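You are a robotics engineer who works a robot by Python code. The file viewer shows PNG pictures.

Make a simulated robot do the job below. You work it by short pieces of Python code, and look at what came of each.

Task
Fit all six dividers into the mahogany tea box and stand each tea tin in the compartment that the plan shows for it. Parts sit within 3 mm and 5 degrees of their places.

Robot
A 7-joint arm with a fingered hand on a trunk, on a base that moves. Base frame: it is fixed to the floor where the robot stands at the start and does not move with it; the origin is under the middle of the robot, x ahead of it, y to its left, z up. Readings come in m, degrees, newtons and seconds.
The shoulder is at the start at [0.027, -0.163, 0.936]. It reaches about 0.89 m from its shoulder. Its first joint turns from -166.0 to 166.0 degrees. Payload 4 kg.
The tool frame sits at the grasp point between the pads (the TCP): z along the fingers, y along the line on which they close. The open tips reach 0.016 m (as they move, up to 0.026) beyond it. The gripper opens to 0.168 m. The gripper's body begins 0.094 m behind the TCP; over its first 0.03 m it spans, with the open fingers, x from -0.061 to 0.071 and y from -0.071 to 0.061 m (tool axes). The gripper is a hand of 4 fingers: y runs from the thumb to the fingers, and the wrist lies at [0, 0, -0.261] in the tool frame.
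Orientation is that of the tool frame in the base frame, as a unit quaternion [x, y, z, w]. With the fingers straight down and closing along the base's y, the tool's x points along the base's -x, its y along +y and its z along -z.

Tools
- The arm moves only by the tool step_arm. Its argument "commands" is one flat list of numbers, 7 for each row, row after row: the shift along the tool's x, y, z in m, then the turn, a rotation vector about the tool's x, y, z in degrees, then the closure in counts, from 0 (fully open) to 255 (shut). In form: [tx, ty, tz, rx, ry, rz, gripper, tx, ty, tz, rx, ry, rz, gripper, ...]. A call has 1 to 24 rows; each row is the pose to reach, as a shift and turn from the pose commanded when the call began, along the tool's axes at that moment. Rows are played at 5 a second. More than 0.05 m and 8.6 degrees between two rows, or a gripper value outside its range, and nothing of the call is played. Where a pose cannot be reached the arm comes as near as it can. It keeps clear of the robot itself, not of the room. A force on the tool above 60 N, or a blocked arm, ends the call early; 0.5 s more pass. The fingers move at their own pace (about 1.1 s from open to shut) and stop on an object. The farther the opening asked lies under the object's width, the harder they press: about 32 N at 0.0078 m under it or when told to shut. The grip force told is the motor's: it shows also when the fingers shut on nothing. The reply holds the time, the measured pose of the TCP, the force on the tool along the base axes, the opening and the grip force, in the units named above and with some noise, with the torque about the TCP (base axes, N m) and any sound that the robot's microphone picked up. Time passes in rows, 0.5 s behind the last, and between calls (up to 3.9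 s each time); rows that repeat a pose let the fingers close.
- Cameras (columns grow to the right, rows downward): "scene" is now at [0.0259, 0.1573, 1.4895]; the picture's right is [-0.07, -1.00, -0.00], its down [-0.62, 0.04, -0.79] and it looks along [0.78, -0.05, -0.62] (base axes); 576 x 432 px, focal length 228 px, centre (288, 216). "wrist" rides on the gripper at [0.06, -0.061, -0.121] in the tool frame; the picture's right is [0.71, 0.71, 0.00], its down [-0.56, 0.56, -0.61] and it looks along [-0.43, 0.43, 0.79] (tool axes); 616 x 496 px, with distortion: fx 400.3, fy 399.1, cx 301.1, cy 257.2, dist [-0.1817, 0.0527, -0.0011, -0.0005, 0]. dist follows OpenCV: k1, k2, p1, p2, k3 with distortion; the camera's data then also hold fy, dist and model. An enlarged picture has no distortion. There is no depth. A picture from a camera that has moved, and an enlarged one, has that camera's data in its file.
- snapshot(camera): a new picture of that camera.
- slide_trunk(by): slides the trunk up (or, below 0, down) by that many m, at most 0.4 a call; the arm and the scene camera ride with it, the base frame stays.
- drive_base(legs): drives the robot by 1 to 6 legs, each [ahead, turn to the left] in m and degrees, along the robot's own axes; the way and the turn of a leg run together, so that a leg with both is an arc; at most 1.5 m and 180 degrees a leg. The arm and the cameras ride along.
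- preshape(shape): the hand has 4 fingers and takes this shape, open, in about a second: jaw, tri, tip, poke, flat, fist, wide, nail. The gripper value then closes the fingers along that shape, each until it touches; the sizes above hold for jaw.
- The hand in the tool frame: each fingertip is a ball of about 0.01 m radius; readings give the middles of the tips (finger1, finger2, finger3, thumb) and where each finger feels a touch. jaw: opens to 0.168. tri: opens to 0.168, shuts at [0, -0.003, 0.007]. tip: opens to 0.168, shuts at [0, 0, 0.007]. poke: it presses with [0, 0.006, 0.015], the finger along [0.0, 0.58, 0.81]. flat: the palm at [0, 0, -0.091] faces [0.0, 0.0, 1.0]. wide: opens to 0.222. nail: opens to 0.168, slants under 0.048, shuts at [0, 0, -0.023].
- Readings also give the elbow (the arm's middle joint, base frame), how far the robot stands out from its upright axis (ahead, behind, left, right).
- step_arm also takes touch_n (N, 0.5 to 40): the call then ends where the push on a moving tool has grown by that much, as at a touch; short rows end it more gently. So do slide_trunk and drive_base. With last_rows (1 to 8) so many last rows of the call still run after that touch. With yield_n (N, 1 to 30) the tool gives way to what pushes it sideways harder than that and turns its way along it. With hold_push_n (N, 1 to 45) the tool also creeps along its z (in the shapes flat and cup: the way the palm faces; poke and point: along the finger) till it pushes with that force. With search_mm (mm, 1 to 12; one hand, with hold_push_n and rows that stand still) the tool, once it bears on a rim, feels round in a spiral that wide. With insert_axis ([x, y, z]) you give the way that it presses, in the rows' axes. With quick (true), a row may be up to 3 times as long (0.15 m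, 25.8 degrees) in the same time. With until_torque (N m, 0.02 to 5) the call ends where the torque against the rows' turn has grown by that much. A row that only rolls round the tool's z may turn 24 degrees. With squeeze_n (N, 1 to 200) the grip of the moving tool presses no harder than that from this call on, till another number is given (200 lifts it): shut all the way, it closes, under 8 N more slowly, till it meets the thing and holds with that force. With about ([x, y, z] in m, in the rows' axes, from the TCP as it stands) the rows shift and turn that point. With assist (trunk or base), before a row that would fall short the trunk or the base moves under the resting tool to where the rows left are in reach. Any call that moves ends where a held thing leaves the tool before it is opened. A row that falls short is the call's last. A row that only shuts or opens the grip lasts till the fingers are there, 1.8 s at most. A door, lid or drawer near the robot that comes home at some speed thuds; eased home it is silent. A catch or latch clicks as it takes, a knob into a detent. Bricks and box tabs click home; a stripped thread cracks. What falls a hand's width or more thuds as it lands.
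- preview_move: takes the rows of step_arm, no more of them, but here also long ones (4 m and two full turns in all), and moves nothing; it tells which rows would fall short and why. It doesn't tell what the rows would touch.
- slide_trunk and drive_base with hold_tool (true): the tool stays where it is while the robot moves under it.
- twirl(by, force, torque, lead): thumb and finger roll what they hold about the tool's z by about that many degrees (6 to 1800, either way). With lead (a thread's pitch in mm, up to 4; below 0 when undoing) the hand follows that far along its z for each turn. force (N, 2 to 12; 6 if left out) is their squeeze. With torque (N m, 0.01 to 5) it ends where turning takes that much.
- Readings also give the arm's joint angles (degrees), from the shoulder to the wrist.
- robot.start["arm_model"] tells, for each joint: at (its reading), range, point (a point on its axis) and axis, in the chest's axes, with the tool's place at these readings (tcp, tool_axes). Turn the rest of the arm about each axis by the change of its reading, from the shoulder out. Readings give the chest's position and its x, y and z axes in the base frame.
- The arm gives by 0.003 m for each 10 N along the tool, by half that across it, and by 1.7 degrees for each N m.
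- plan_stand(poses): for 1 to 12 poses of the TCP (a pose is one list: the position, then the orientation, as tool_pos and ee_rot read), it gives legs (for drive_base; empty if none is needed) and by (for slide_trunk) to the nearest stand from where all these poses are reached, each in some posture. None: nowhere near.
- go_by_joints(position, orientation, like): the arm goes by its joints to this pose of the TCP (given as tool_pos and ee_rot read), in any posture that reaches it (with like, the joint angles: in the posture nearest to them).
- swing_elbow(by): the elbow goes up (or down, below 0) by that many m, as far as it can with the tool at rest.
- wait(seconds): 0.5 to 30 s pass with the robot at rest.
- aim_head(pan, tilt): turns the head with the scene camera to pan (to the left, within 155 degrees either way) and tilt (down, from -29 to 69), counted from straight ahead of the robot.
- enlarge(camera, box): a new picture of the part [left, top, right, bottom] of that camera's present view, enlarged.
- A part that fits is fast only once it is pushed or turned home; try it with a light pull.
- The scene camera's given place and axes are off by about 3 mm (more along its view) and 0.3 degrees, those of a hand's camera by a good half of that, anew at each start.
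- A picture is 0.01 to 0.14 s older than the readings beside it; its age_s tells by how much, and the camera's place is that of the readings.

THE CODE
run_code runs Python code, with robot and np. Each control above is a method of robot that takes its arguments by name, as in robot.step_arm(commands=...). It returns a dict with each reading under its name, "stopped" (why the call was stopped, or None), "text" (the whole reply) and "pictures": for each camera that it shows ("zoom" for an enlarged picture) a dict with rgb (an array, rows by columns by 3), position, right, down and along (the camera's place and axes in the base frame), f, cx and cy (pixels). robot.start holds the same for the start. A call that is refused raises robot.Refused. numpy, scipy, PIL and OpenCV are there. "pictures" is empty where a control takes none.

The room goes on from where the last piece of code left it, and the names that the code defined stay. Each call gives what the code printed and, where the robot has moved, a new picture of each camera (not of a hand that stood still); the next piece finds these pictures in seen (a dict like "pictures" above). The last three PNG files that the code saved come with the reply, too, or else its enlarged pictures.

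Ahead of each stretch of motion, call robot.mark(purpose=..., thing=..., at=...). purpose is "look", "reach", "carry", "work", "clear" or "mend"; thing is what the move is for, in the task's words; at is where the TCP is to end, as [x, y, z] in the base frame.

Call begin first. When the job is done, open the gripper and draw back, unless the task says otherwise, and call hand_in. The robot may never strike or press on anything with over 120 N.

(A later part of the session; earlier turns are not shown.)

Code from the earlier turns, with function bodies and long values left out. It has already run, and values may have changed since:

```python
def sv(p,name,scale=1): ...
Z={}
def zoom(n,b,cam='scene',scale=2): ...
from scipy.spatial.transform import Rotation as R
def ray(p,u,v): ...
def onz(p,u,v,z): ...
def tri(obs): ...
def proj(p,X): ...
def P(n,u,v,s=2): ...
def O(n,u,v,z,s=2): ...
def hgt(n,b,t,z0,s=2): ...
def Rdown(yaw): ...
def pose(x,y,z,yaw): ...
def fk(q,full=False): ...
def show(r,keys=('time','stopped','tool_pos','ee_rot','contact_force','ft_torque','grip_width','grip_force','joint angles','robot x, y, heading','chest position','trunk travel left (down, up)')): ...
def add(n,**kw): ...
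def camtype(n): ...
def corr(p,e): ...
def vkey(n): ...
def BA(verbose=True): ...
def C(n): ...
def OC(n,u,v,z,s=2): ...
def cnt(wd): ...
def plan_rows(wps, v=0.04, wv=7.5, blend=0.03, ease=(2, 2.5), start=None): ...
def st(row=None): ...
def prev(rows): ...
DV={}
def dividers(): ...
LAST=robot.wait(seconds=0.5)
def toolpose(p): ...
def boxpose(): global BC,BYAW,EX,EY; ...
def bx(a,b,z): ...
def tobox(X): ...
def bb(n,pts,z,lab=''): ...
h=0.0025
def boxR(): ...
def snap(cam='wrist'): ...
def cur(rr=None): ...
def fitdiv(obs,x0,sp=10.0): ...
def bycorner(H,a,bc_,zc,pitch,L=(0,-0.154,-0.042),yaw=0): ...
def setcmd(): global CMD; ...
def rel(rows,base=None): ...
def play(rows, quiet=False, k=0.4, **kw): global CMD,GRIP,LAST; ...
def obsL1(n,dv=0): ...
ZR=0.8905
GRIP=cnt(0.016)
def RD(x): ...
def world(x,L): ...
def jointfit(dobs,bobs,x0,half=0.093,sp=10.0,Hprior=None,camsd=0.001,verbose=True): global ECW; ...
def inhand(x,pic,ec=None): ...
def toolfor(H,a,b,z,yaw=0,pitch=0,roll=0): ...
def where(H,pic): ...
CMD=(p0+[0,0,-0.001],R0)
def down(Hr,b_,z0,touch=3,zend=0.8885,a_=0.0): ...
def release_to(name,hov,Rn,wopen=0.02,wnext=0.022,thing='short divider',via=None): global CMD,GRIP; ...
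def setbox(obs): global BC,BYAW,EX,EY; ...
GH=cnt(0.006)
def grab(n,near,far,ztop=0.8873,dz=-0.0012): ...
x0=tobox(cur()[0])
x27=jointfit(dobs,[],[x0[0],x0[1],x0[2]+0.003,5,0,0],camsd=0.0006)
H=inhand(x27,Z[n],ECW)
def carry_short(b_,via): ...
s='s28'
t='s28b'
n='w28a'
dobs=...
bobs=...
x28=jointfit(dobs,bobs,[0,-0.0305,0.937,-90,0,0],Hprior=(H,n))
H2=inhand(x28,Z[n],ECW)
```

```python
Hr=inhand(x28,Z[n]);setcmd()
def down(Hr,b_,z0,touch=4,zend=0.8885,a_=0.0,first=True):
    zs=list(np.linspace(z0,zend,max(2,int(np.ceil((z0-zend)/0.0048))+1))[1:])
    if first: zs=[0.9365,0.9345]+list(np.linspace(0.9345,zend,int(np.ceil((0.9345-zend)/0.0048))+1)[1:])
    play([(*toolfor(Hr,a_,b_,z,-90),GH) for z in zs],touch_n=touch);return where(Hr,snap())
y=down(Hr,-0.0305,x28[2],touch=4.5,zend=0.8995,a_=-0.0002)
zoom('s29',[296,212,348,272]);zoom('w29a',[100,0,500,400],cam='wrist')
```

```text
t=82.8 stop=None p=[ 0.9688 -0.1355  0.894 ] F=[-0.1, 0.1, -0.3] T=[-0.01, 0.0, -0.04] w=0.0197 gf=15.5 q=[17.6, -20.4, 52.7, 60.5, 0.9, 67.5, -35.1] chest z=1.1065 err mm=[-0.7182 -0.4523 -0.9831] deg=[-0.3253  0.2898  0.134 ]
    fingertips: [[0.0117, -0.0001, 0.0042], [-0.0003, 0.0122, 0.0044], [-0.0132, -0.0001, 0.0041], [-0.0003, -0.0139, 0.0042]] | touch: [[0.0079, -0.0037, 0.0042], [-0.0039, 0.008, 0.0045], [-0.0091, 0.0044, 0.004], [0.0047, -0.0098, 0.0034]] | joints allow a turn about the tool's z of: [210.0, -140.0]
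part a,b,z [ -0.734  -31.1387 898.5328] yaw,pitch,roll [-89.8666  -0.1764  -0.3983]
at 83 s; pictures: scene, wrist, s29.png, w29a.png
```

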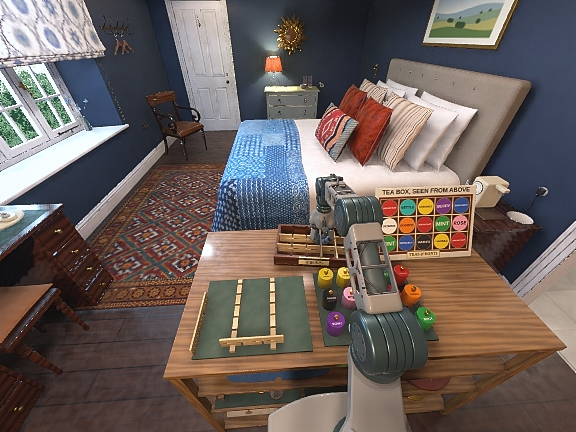

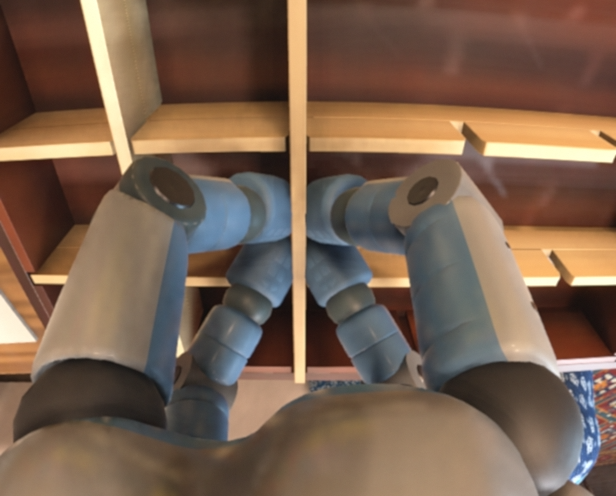

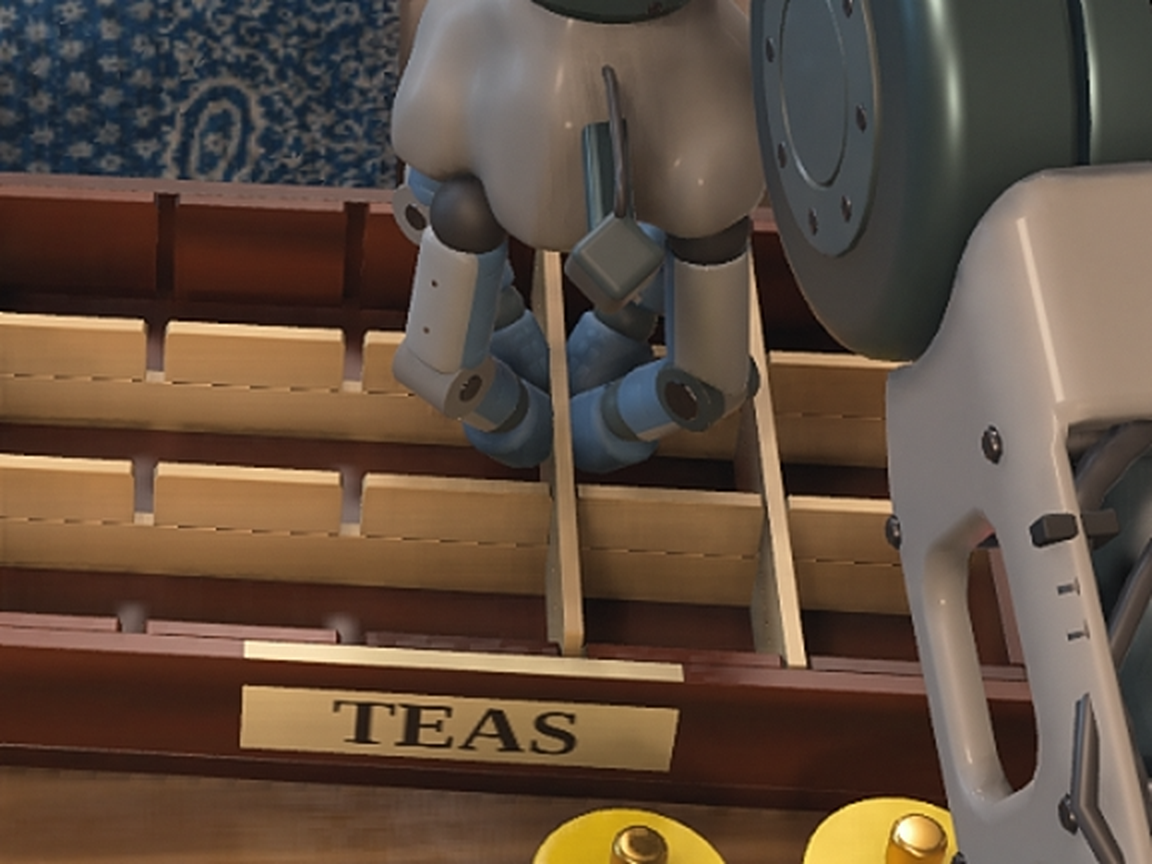

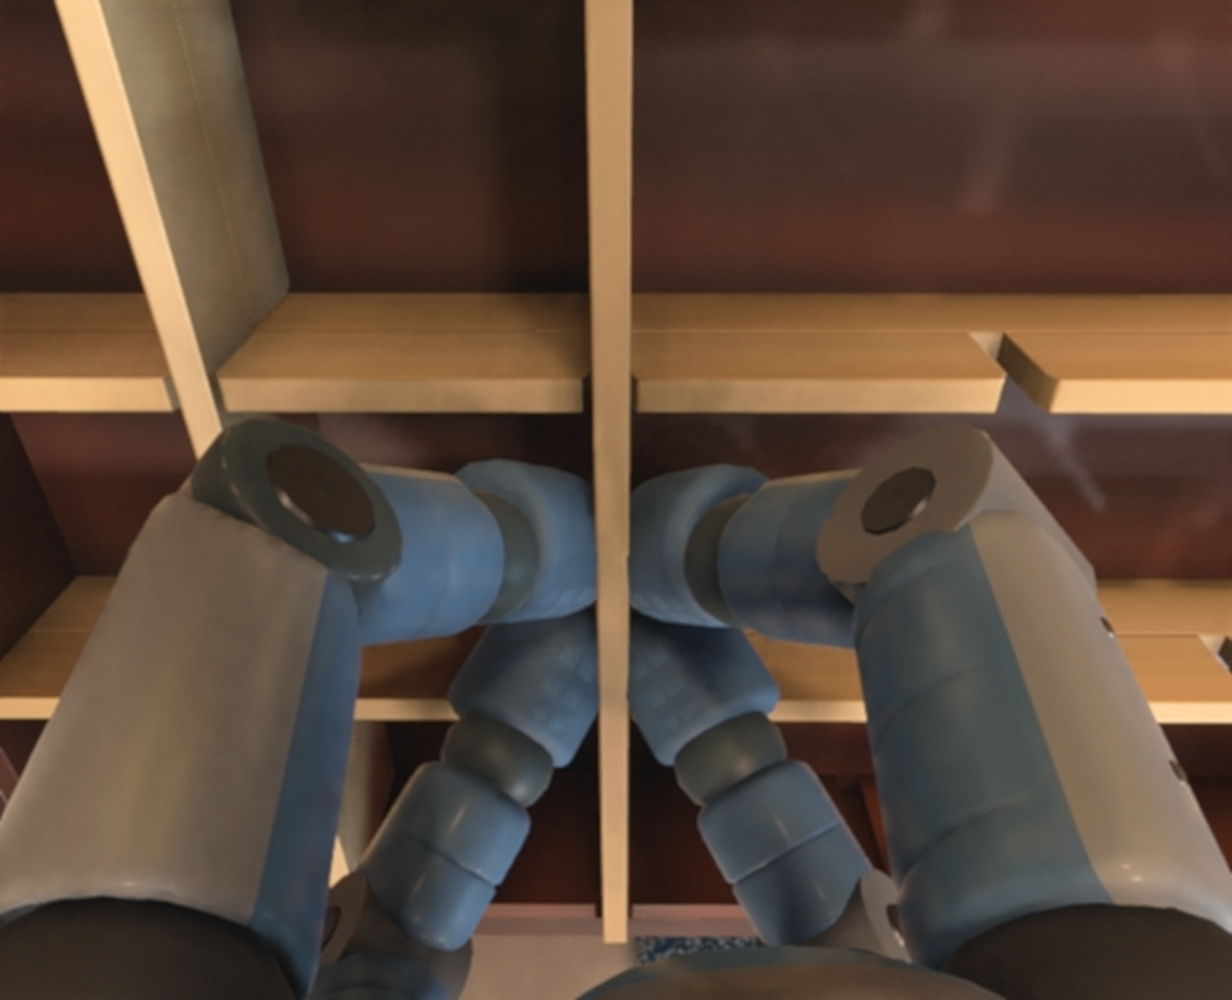

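```python
setcmd();p0,R0=CMD
robot.mark(purpose='clear',thing='short divider',at=list(p0+[0,0,0.003]))
go=cnt(0.021)
play([(p0+[0,0,0.003],R0,go)]*3)
zoom('s30',[296,212,348,272]);zoom('w30a',[100,0,500,400],cam='wrist')
```

```text
t=83.8 stop=None p=[ 0.9703 -0.1369  0.8985] F=[-0.3, 1.1, -0.8] T=[0.0, 0.02, -0.03] w=0.022 gf=0.1 q=[17.5, -20.3, 52.4, 60.4, 0.9, 67.9, -35.2] chest z=1.1065 err mm=[ 1.5221 -1.4451  1.5022] deg=[-0.0354  0.0105  0.0934]
    mean force: [-0.04, -0.2, -0.27] | fingertips: [[0.0137, -0.0002, 0.0046], [0.0, 0.0142, 0.0039], [-0.0143, 0.0007, 0.0039], [0.0004, -0.0151, 0.0036]] | touch: [[0.0098, -0.0061, 0.0034], [-0.0068, 0.0088, 0.0036], [-0.01, 0.0061, 0.0039], [0.0062, -0.01, 0.0038]] | joints allow a turn about the tool's z of: [210.0, -140.0]
at 84 s; pictures: scene, wrist, s30.png, w30a.png
```

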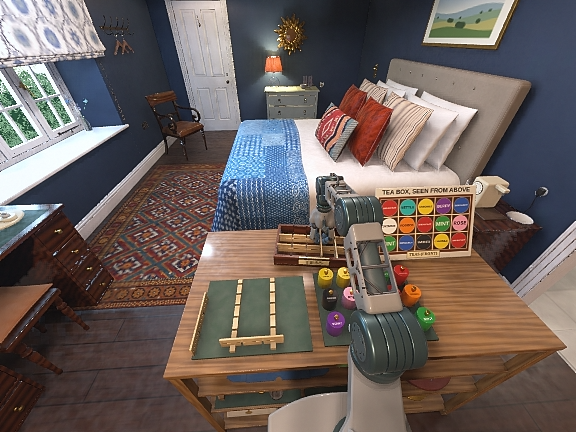

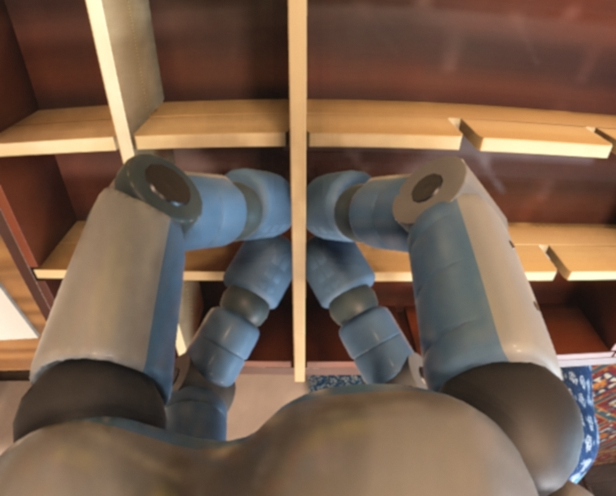

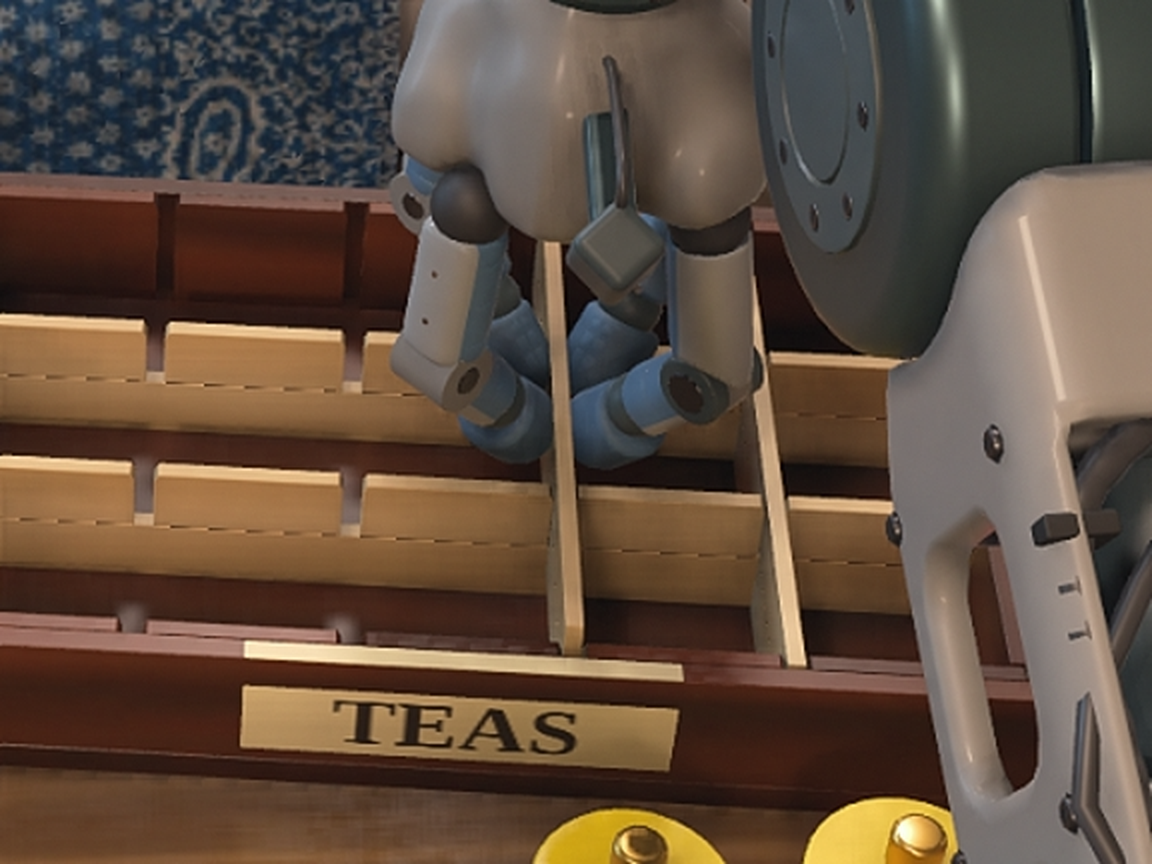

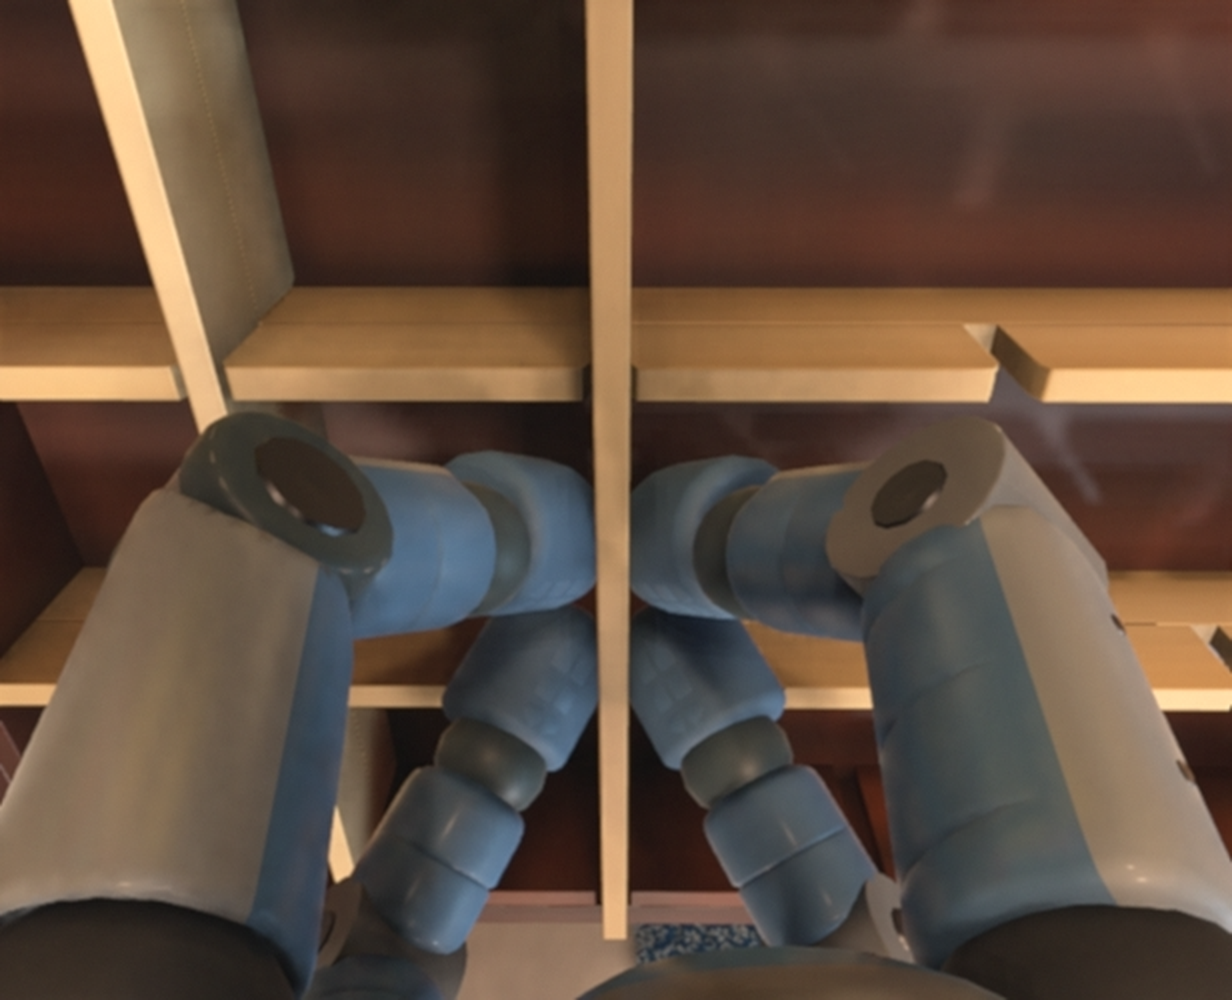

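```python
setcmd();p0,R0=CMD
go=cnt(0.031)
p1=p0-0.002*EX+[0,0,0.002];p2=p0-0.0055*EX+[0,0,0.003]
play([(p1,R0,go),(p2,R0,go),(p2,R0,go),(p2,R0,go)])
zoom('s31',[296,212,348,272]);zoom('w31a',[100,0,500,400],cam='wrist')
```

```text
t=85.0 stop=None p=[ 0.9629 -0.1335  0.901 ] F=[0.1, -0.3, 0.6] T=[-0.03, -0.01, -0.01] w=0.031 gf=0.1 q=[20.4, -24.2, 51.4, 61.8, 0.9, 67.5, -34.1] chest z=1.1069 err mm=[-2.1153  1.7963 -0.5202] deg=[ 0.044  -0.0721 -0.0064]
    mean force: [0.15, 0.09, 0.1] | fingertips: [[0.0238, -0.0001, 0.0069], [-0.0007, 0.0241, 0.006], [-0.024, 0.0002, 0.0067], [0.0006, -0.0242, 0.0061]] | joints allow a turn about the tool's z of: [210.0, -140.0]
at 85 s; pictures: scene, wrist, s31.png, w31a.png
```

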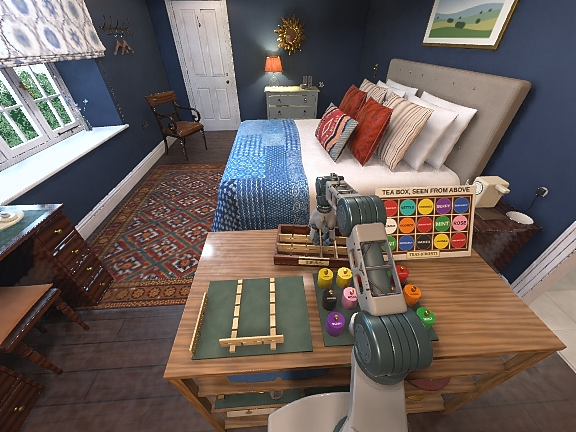

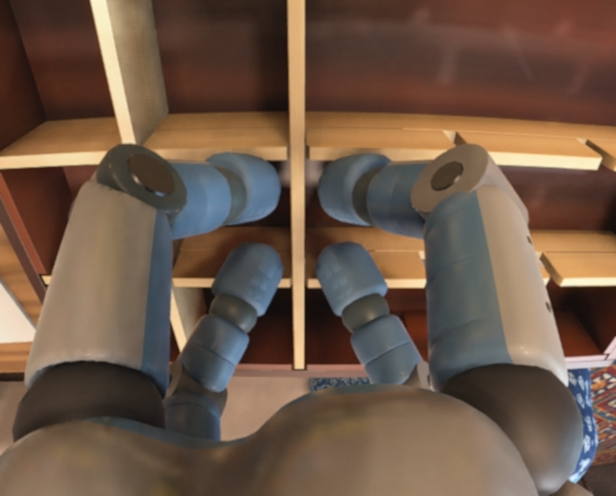

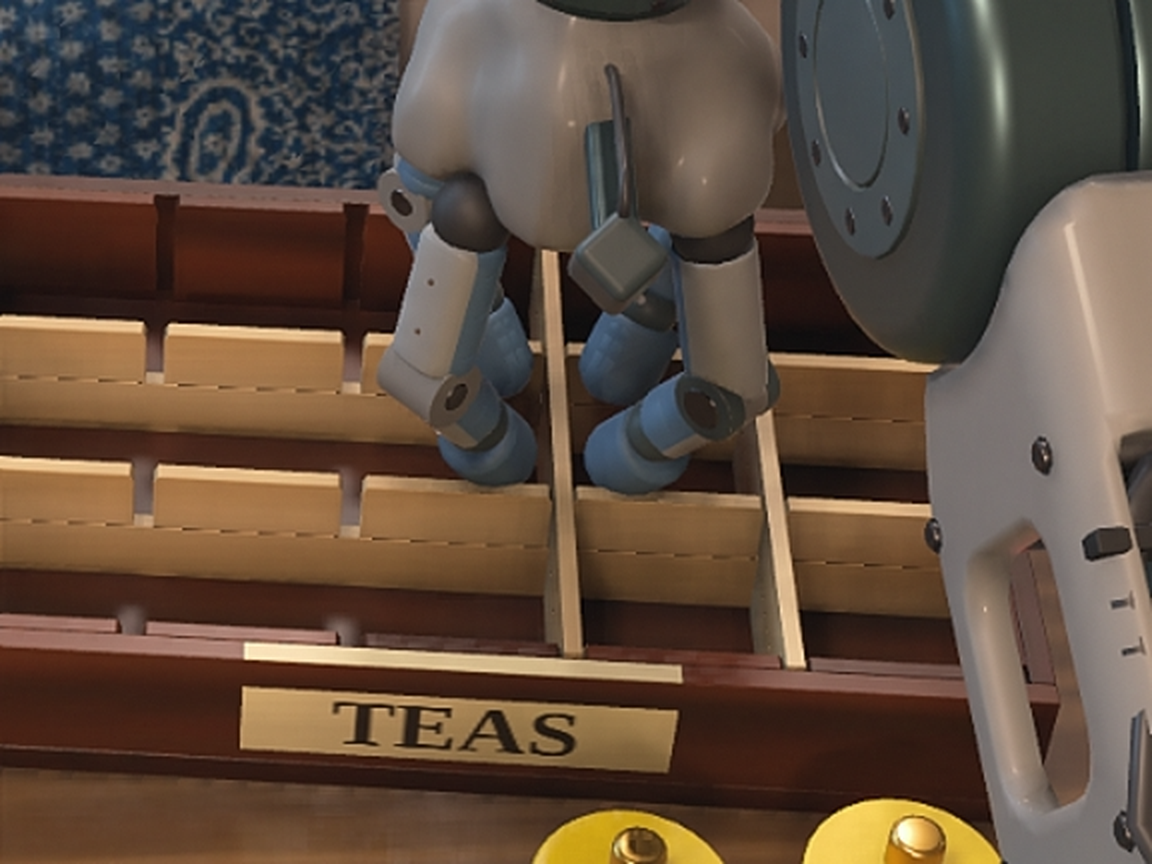

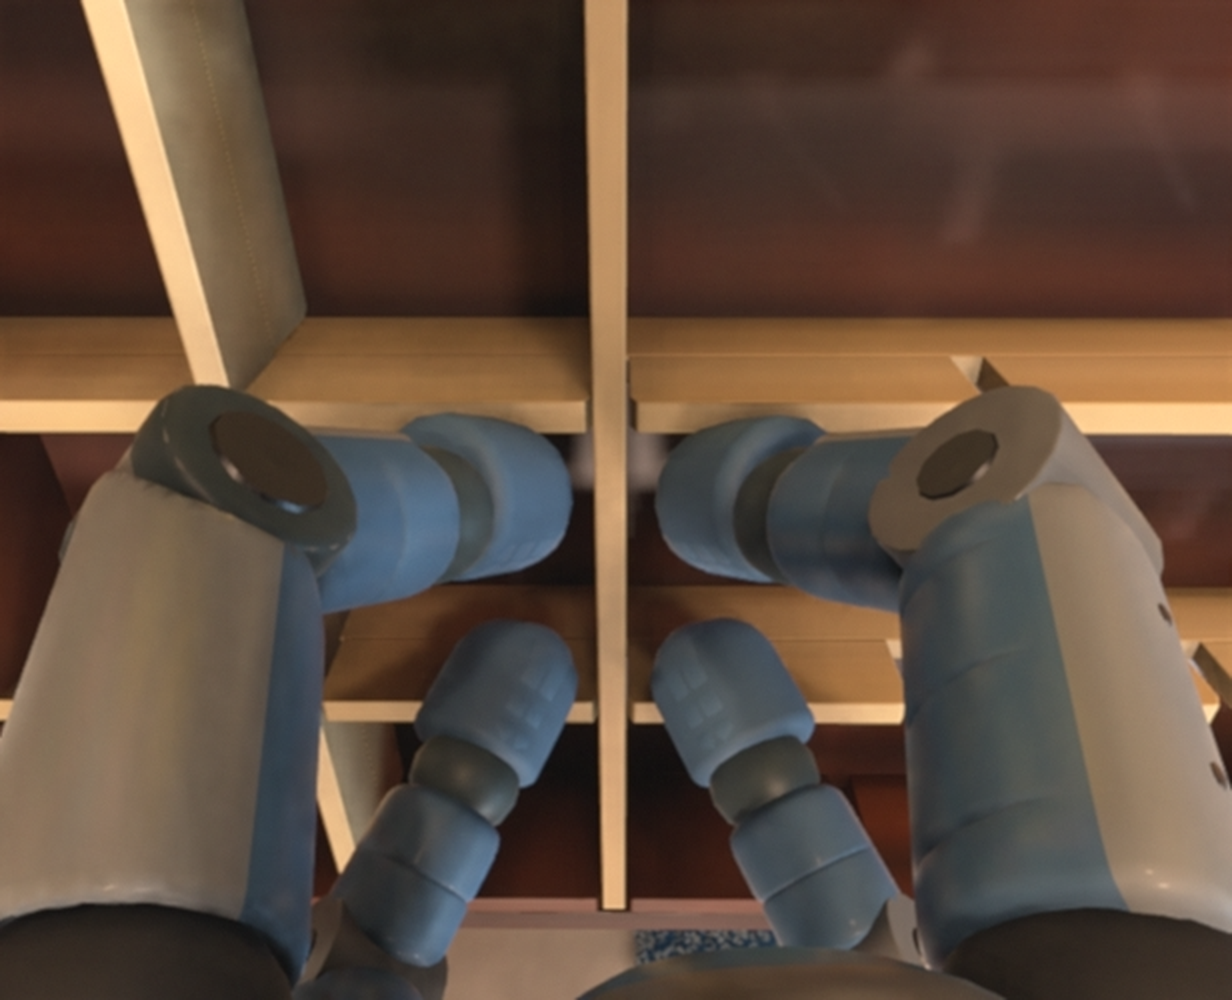

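```python
def go_over(name,hov,Rn,lift=0.04):
    global CMD
    setcmd();p0,R0=CMD;g=GRIP
    robot.mark(purpose='reach',thing=name,at=list(hov-[0,0,0.03]))
    d=np.r_[hov[:2]-p0[:2],0]
    wps=[(p0+[0,0,lift],R0,g,0.02),(p0+[0,0,lift+0.02]+0.15*d,R.from_rotvec(0.12*(Rn*R0.inv()).as_rotvec())*R0,g),(hov+[0,0,0.03],Rn,g),(hov,Rn,g,0.022)]
    rows=plan_rows(wps,start=CMD,v=0.045,wv=8.3,blend=0.015);rows+=[rows[-1]]
    t=robot.preview_move(commands=rel(rows))['text']
    if 'every row' not in t: print(t);return False
    play(rows);return True
c,a=DV['S1']
go_over('short divider',np.r_[c[:2],0.916],Rdown(a+135.3),lift=0.03)
zoom('w32a',[170,0,430,400],cam='wrist');zoom('s32',[270,208,366,280])
```

```text
t=88.8 stop=None p=[0.6345 0.2053 0.9188] F=[0.9, 0.2, -0.7] T=[0.0, 0.02, 0.0] w=0.031 gf=0.1 q=[12.5, -80.9, 9.3, 126.6, -0.1, 43.9, -66.7] chest z=1.1069 err mm=[0.5981 0.7799 2.7603] deg=[ 0.3458 -0.1882 -0.3133]
    fingertips: [[0.0241, -0.0006, 0.0066], [-0.0002, 0.0238, 0.008], [-0.0246, -0.0005, 0.0078], [0.0006, -0.0242, 0.0061]] | joints allow a turn about the tool's z of: [240.0, -100.0]
at 89 s; pictures: scene, wrist, w32a.png, s32.png
```

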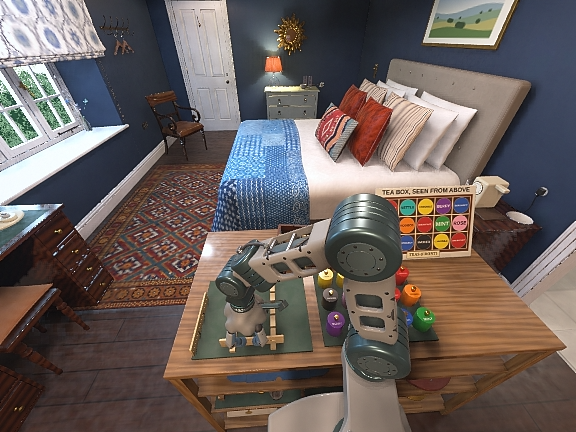

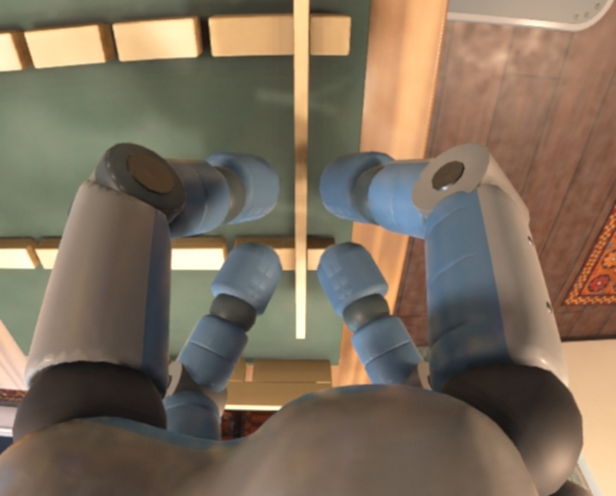

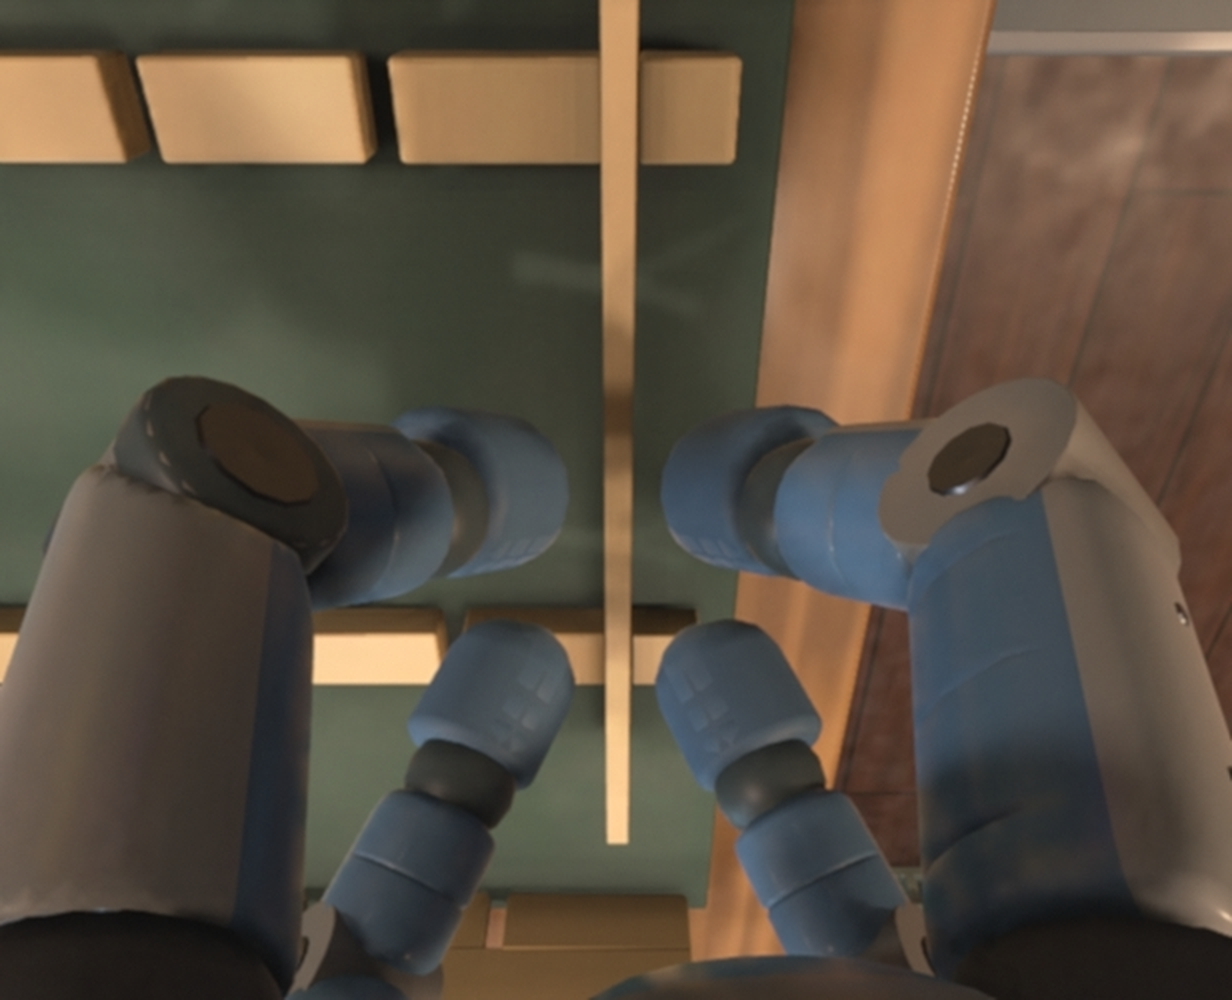

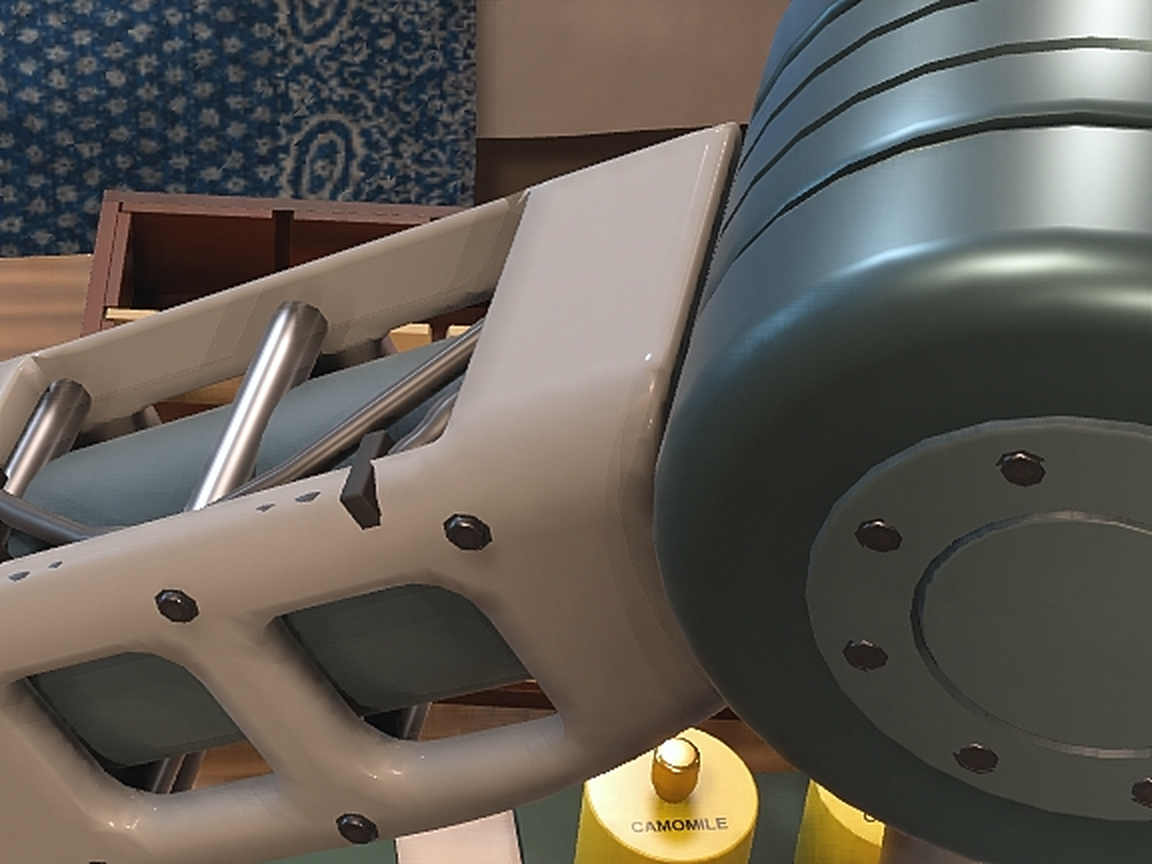

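```python
def grab(n,near,far,key,ztop=0.8873,dz=-0.0006):
    A=OC(n,*near,ztop);B=OC(n,*far,ztop);u_=(B-A)/np.linalg.norm(B-A);cc=B-u_*0.0925
    ang=np.degrees(np.arctan2(-u_[1],-u_[0]));al=(DV[key][0]-cc)@u_;print('centre',cc,'angle',ang,'scene says along',al,DV[key])
    cc=cc+0.6*al*u_
    setcmd()
    tg=np.r_[cc[:2],ztop+dz];Rg=Rdown(ang+135+0.3)
    rows=plan_rows([(tg+[0,0,0.016],Rg,GRIP),(tg,Rg,GRIP)],v=0.012,blend=0.005,start=CMD)
    rows+=[(tg,Rg,cnt(0.018)),(tg,Rg,cnt(0.012)),(tg,Rg,GH),(tg,Rg,GH)]
    return rows
def grab_lift(rows,b_):
    if 'every row' not in prev(rows): return
    play(rows)
    ft=np.array(LAST['fingertips']);rr=np.linalg.norm(ft[:,:2],axis=1);print(rr)
    if LAST.get('touch') is not None and rr.mean()>0.0108:
        robot.mark(purpose='carry',thing='short divider',at=list(bx(0,b_,0.897)))
        p0,R0=CMD
        play(plan_rows([(p0+[0,0,0.018],R0,GH,0.012),(p0+[0,0,0.065],R0,GH,0.03)],blend=0.01,start=CMD))
grab_lift(grab('w32a',(619,2),(617,844),'S1'),0.0305)
zoom('w33a',[170,0,430,400],cam='wrist');zoom('s33',[206,300,290,363])
```

```text
centre [0.6337 0.2066 0.8873] angle -100.07069986894513 scene says along -0.002003106615610608 (array([0.6339, 0.2045, 0.8866]), np.float64(-100.02844977259903))
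8 rows: every row is in reach
fingertips at the last pose, as now bent (base frame): [[0.615, 0.191, 0.879], [0.621, 0.225, 0.878], [0.655, 0.219, 0.878], [0.649, 0.185, 0.879]]
t=91.5 stop=None p=[0.6345 0.2041 0.8857] F=[0.5, -0.3, 0.4] T=[0.02, 0.01, -0.03] w=0.0209 gf=15.8 q=[15.7, -84.6, 16.4, 125.2, 0.1, 38.7, -66.8] chest z=1.1073 err mm=[ 0.9327 -1.2894 -0.9584] deg=[-0.1597  0.0968  0.0294]
    mean force: [-0.32, 0.19, -0.14] | fingertips: [[0.0131, 0.0001, 0.0031], [-0.0002, 0.0133, 0.0019], [-0.0129, 0.0, 0.004], [0.0003, -0.0139, 0.0038]] | touch: [[0.0081, -0.0033, 0.0044], [-0.004, 0.0074, 0.0034], [-0.0094, 0.0046, 0.0038], [0.0053, -0.0093, 0.0025]] | joints allow a turn about the tool's z of: [240.0, -100.0]
[0.0131 0.0133 0.0129 0.0139]
t=92.9 stop=None p=[0.6347 0.2064 0.9505] F=[0.0, 0.0, 0.3] T=[-0.01, -0.04, 0.01] w=0.0209 gf=15.9 q=[15.0, -84.0, 6.8, 121.9, 0.2, 51.5, -66.8] chest z=1.1072 err mm=[ 0.7443  1.5609 -0.7718] deg=[-0.0481 -0.0747  0.1512]
    fingertips: [[0.0122, -0.0006, 0.0026], [-0.0002, 0.0133, 0.0019], [-0.0129, 0.0, 0.004], [0.0003, -0.0139, 0.0038]] | touch: [[0.0086, -0.0047, 0.004], [-0.0037, 0.0078, 0.0027], [-0.0094, 0.0054, 0.004], [0.0047, -0.0093, 0.0032]] | joints allow a turn about the tool's z of: [240.0, -100.0]
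at 93 s; pictures: scene, wrist, w33a.png, s33.png
```

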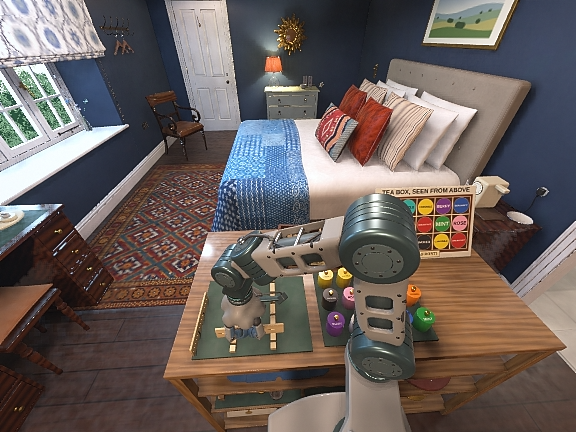

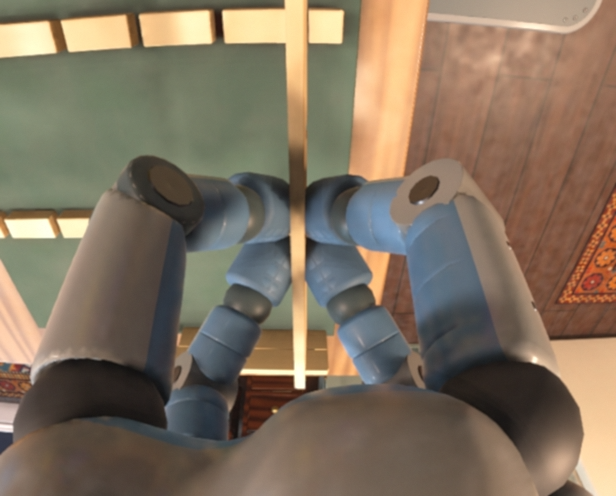

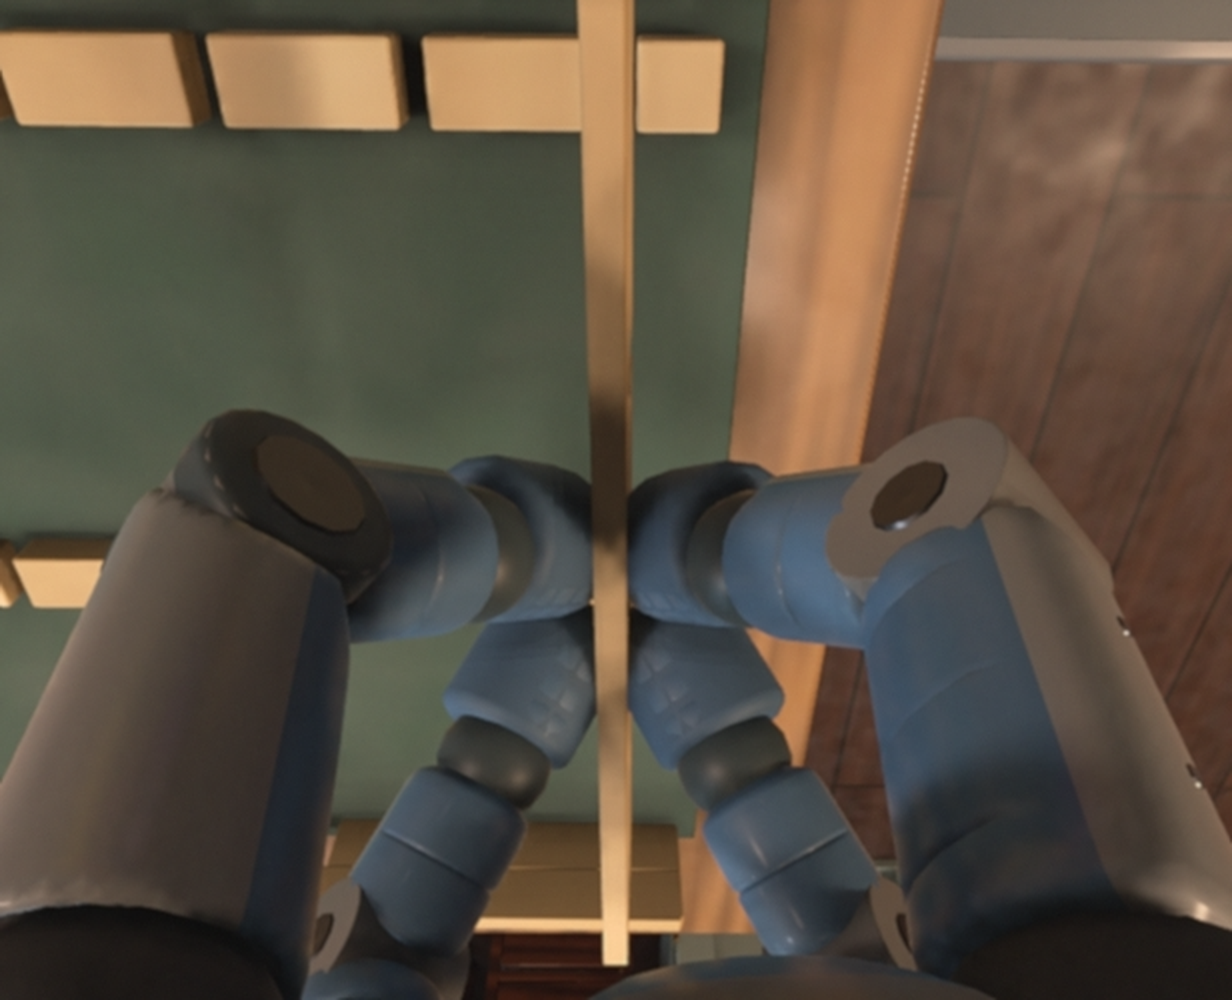

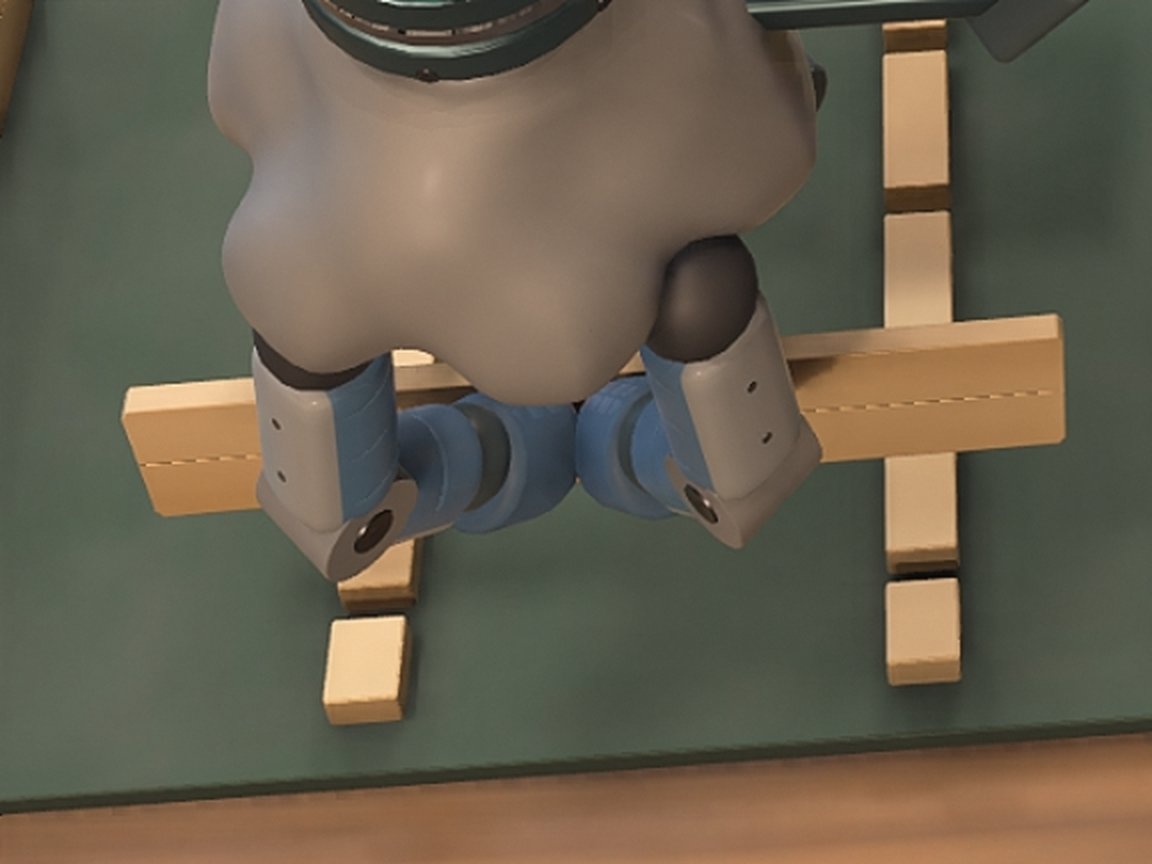

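```python
n='w33a';s='s33'
dobs=[(n,(h,0.0925,0),603,965),(n,(-h,0.0925,0),628,965),(n,(h,None,0),577,2),(n,(-h,None,0),631,2),(n,(h,None,0),589,400),(n,(-h,None,0),628,400),
(s,(0,0.0925,0),125,400),(s,(0,-0.0925,0),1057,326),(s,(-h,0.092,-0.042),162,516),(s,(-h,-0.092,-0.042),1061,442),(s,(-h,0.093,-0.021),139,464),(s,(-h,-0.093,-0.021),1065,392)]
x0=tobox(cur()[0]);x33=jointfit(dobs,[],[x0[0],x0[1],x0[2]+0.003,8,0,0],camsd=0.0006)
H=inhand(x33,Z[n],ECW);print(H[0],H[1].as_euler('xyz',degrees=True))
carry_short(0.0305,np.array([0.82,0.08,0.965]))
zoom('w34a',[100,0,500,400],cam='wrist');zoom('s34',[272,208,368,280]);zoom('s34b',[280,212,332,272])
```

```text
a,b,z mm [-415.4999  186.381   956.5311] yaw,pitch,roll [8.6915 0.1047 1.3003] sd [0.5736 0.7879 0.86   0.0973 0.2777 0.51  ]
 res [ 1.1 -0.1 -1.   0.3 -1.6  1.7 -0.5  0.2 -0.1 -0.1  0.5  0.1  1.4 -0.5 -0.9  0.2  0.6  0.5 -1.2 -0.5  0.   1.3  1.   0.6  0.1 -0.3  0.3  0.   0.4 -0.4  1.
  0.6  0.4 -0.1]
  corner (0, 0.093, -0.042) [-430.5073  278.2447  914.712 ]
  corner (0, -0.093, -0.042) [-402.4      94.381   914.3719]
[ 0.003  -0.003  -0.0058] [-179.8111   -1.3387 -135.4181]
16 rows: every row is in reach
fingertips at the last pose, as now bent (base frame): [[0.982, -0.066, 0.927], [0.999, -0.071, 0.927], [0.993, -0.088, 0.926], [0.974, -0.083, 0.928]]
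t=96.6 stop=None p=[ 0.9866 -0.0758  0.9309] F=[-0.1, -0.3, -0.6] T=[-0.01, -0.01, -0.02] w=0.0205 gf=16.3 q=[10.8, -19.4, 52.2, 54.6, 4.9, 73.9, -33.2] chest z=1.1073 err mm=[ 0.6771  0.721  -0.8451] deg=[-0.098   0.1721  0.1471]
    fingertips: [[0.0122, -0.0006, 0.0026], [0.0006, 0.0122, 0.0028], [-0.0129, 0.0, 0.004], [0.0002, -0.0139, 0.0036]] | touch: [[0.0072, -0.0039, 0.0038], [-0.0039, 0.0079, 0.0034], [-0.0092, 0.0054, 0.0029], [0.0044, -0.0089, 0.0034]] | joints allow a turn about the tool's z of: [210.0, -140.0]
part a,b,z [  1.9363  29.8979 936.6644] yaw,pitch,roll [-89.853   -0.1339  -0.1459]
at 97 s; pictures: scene, wrist, w34a.png, s34.png, s34b.png
```

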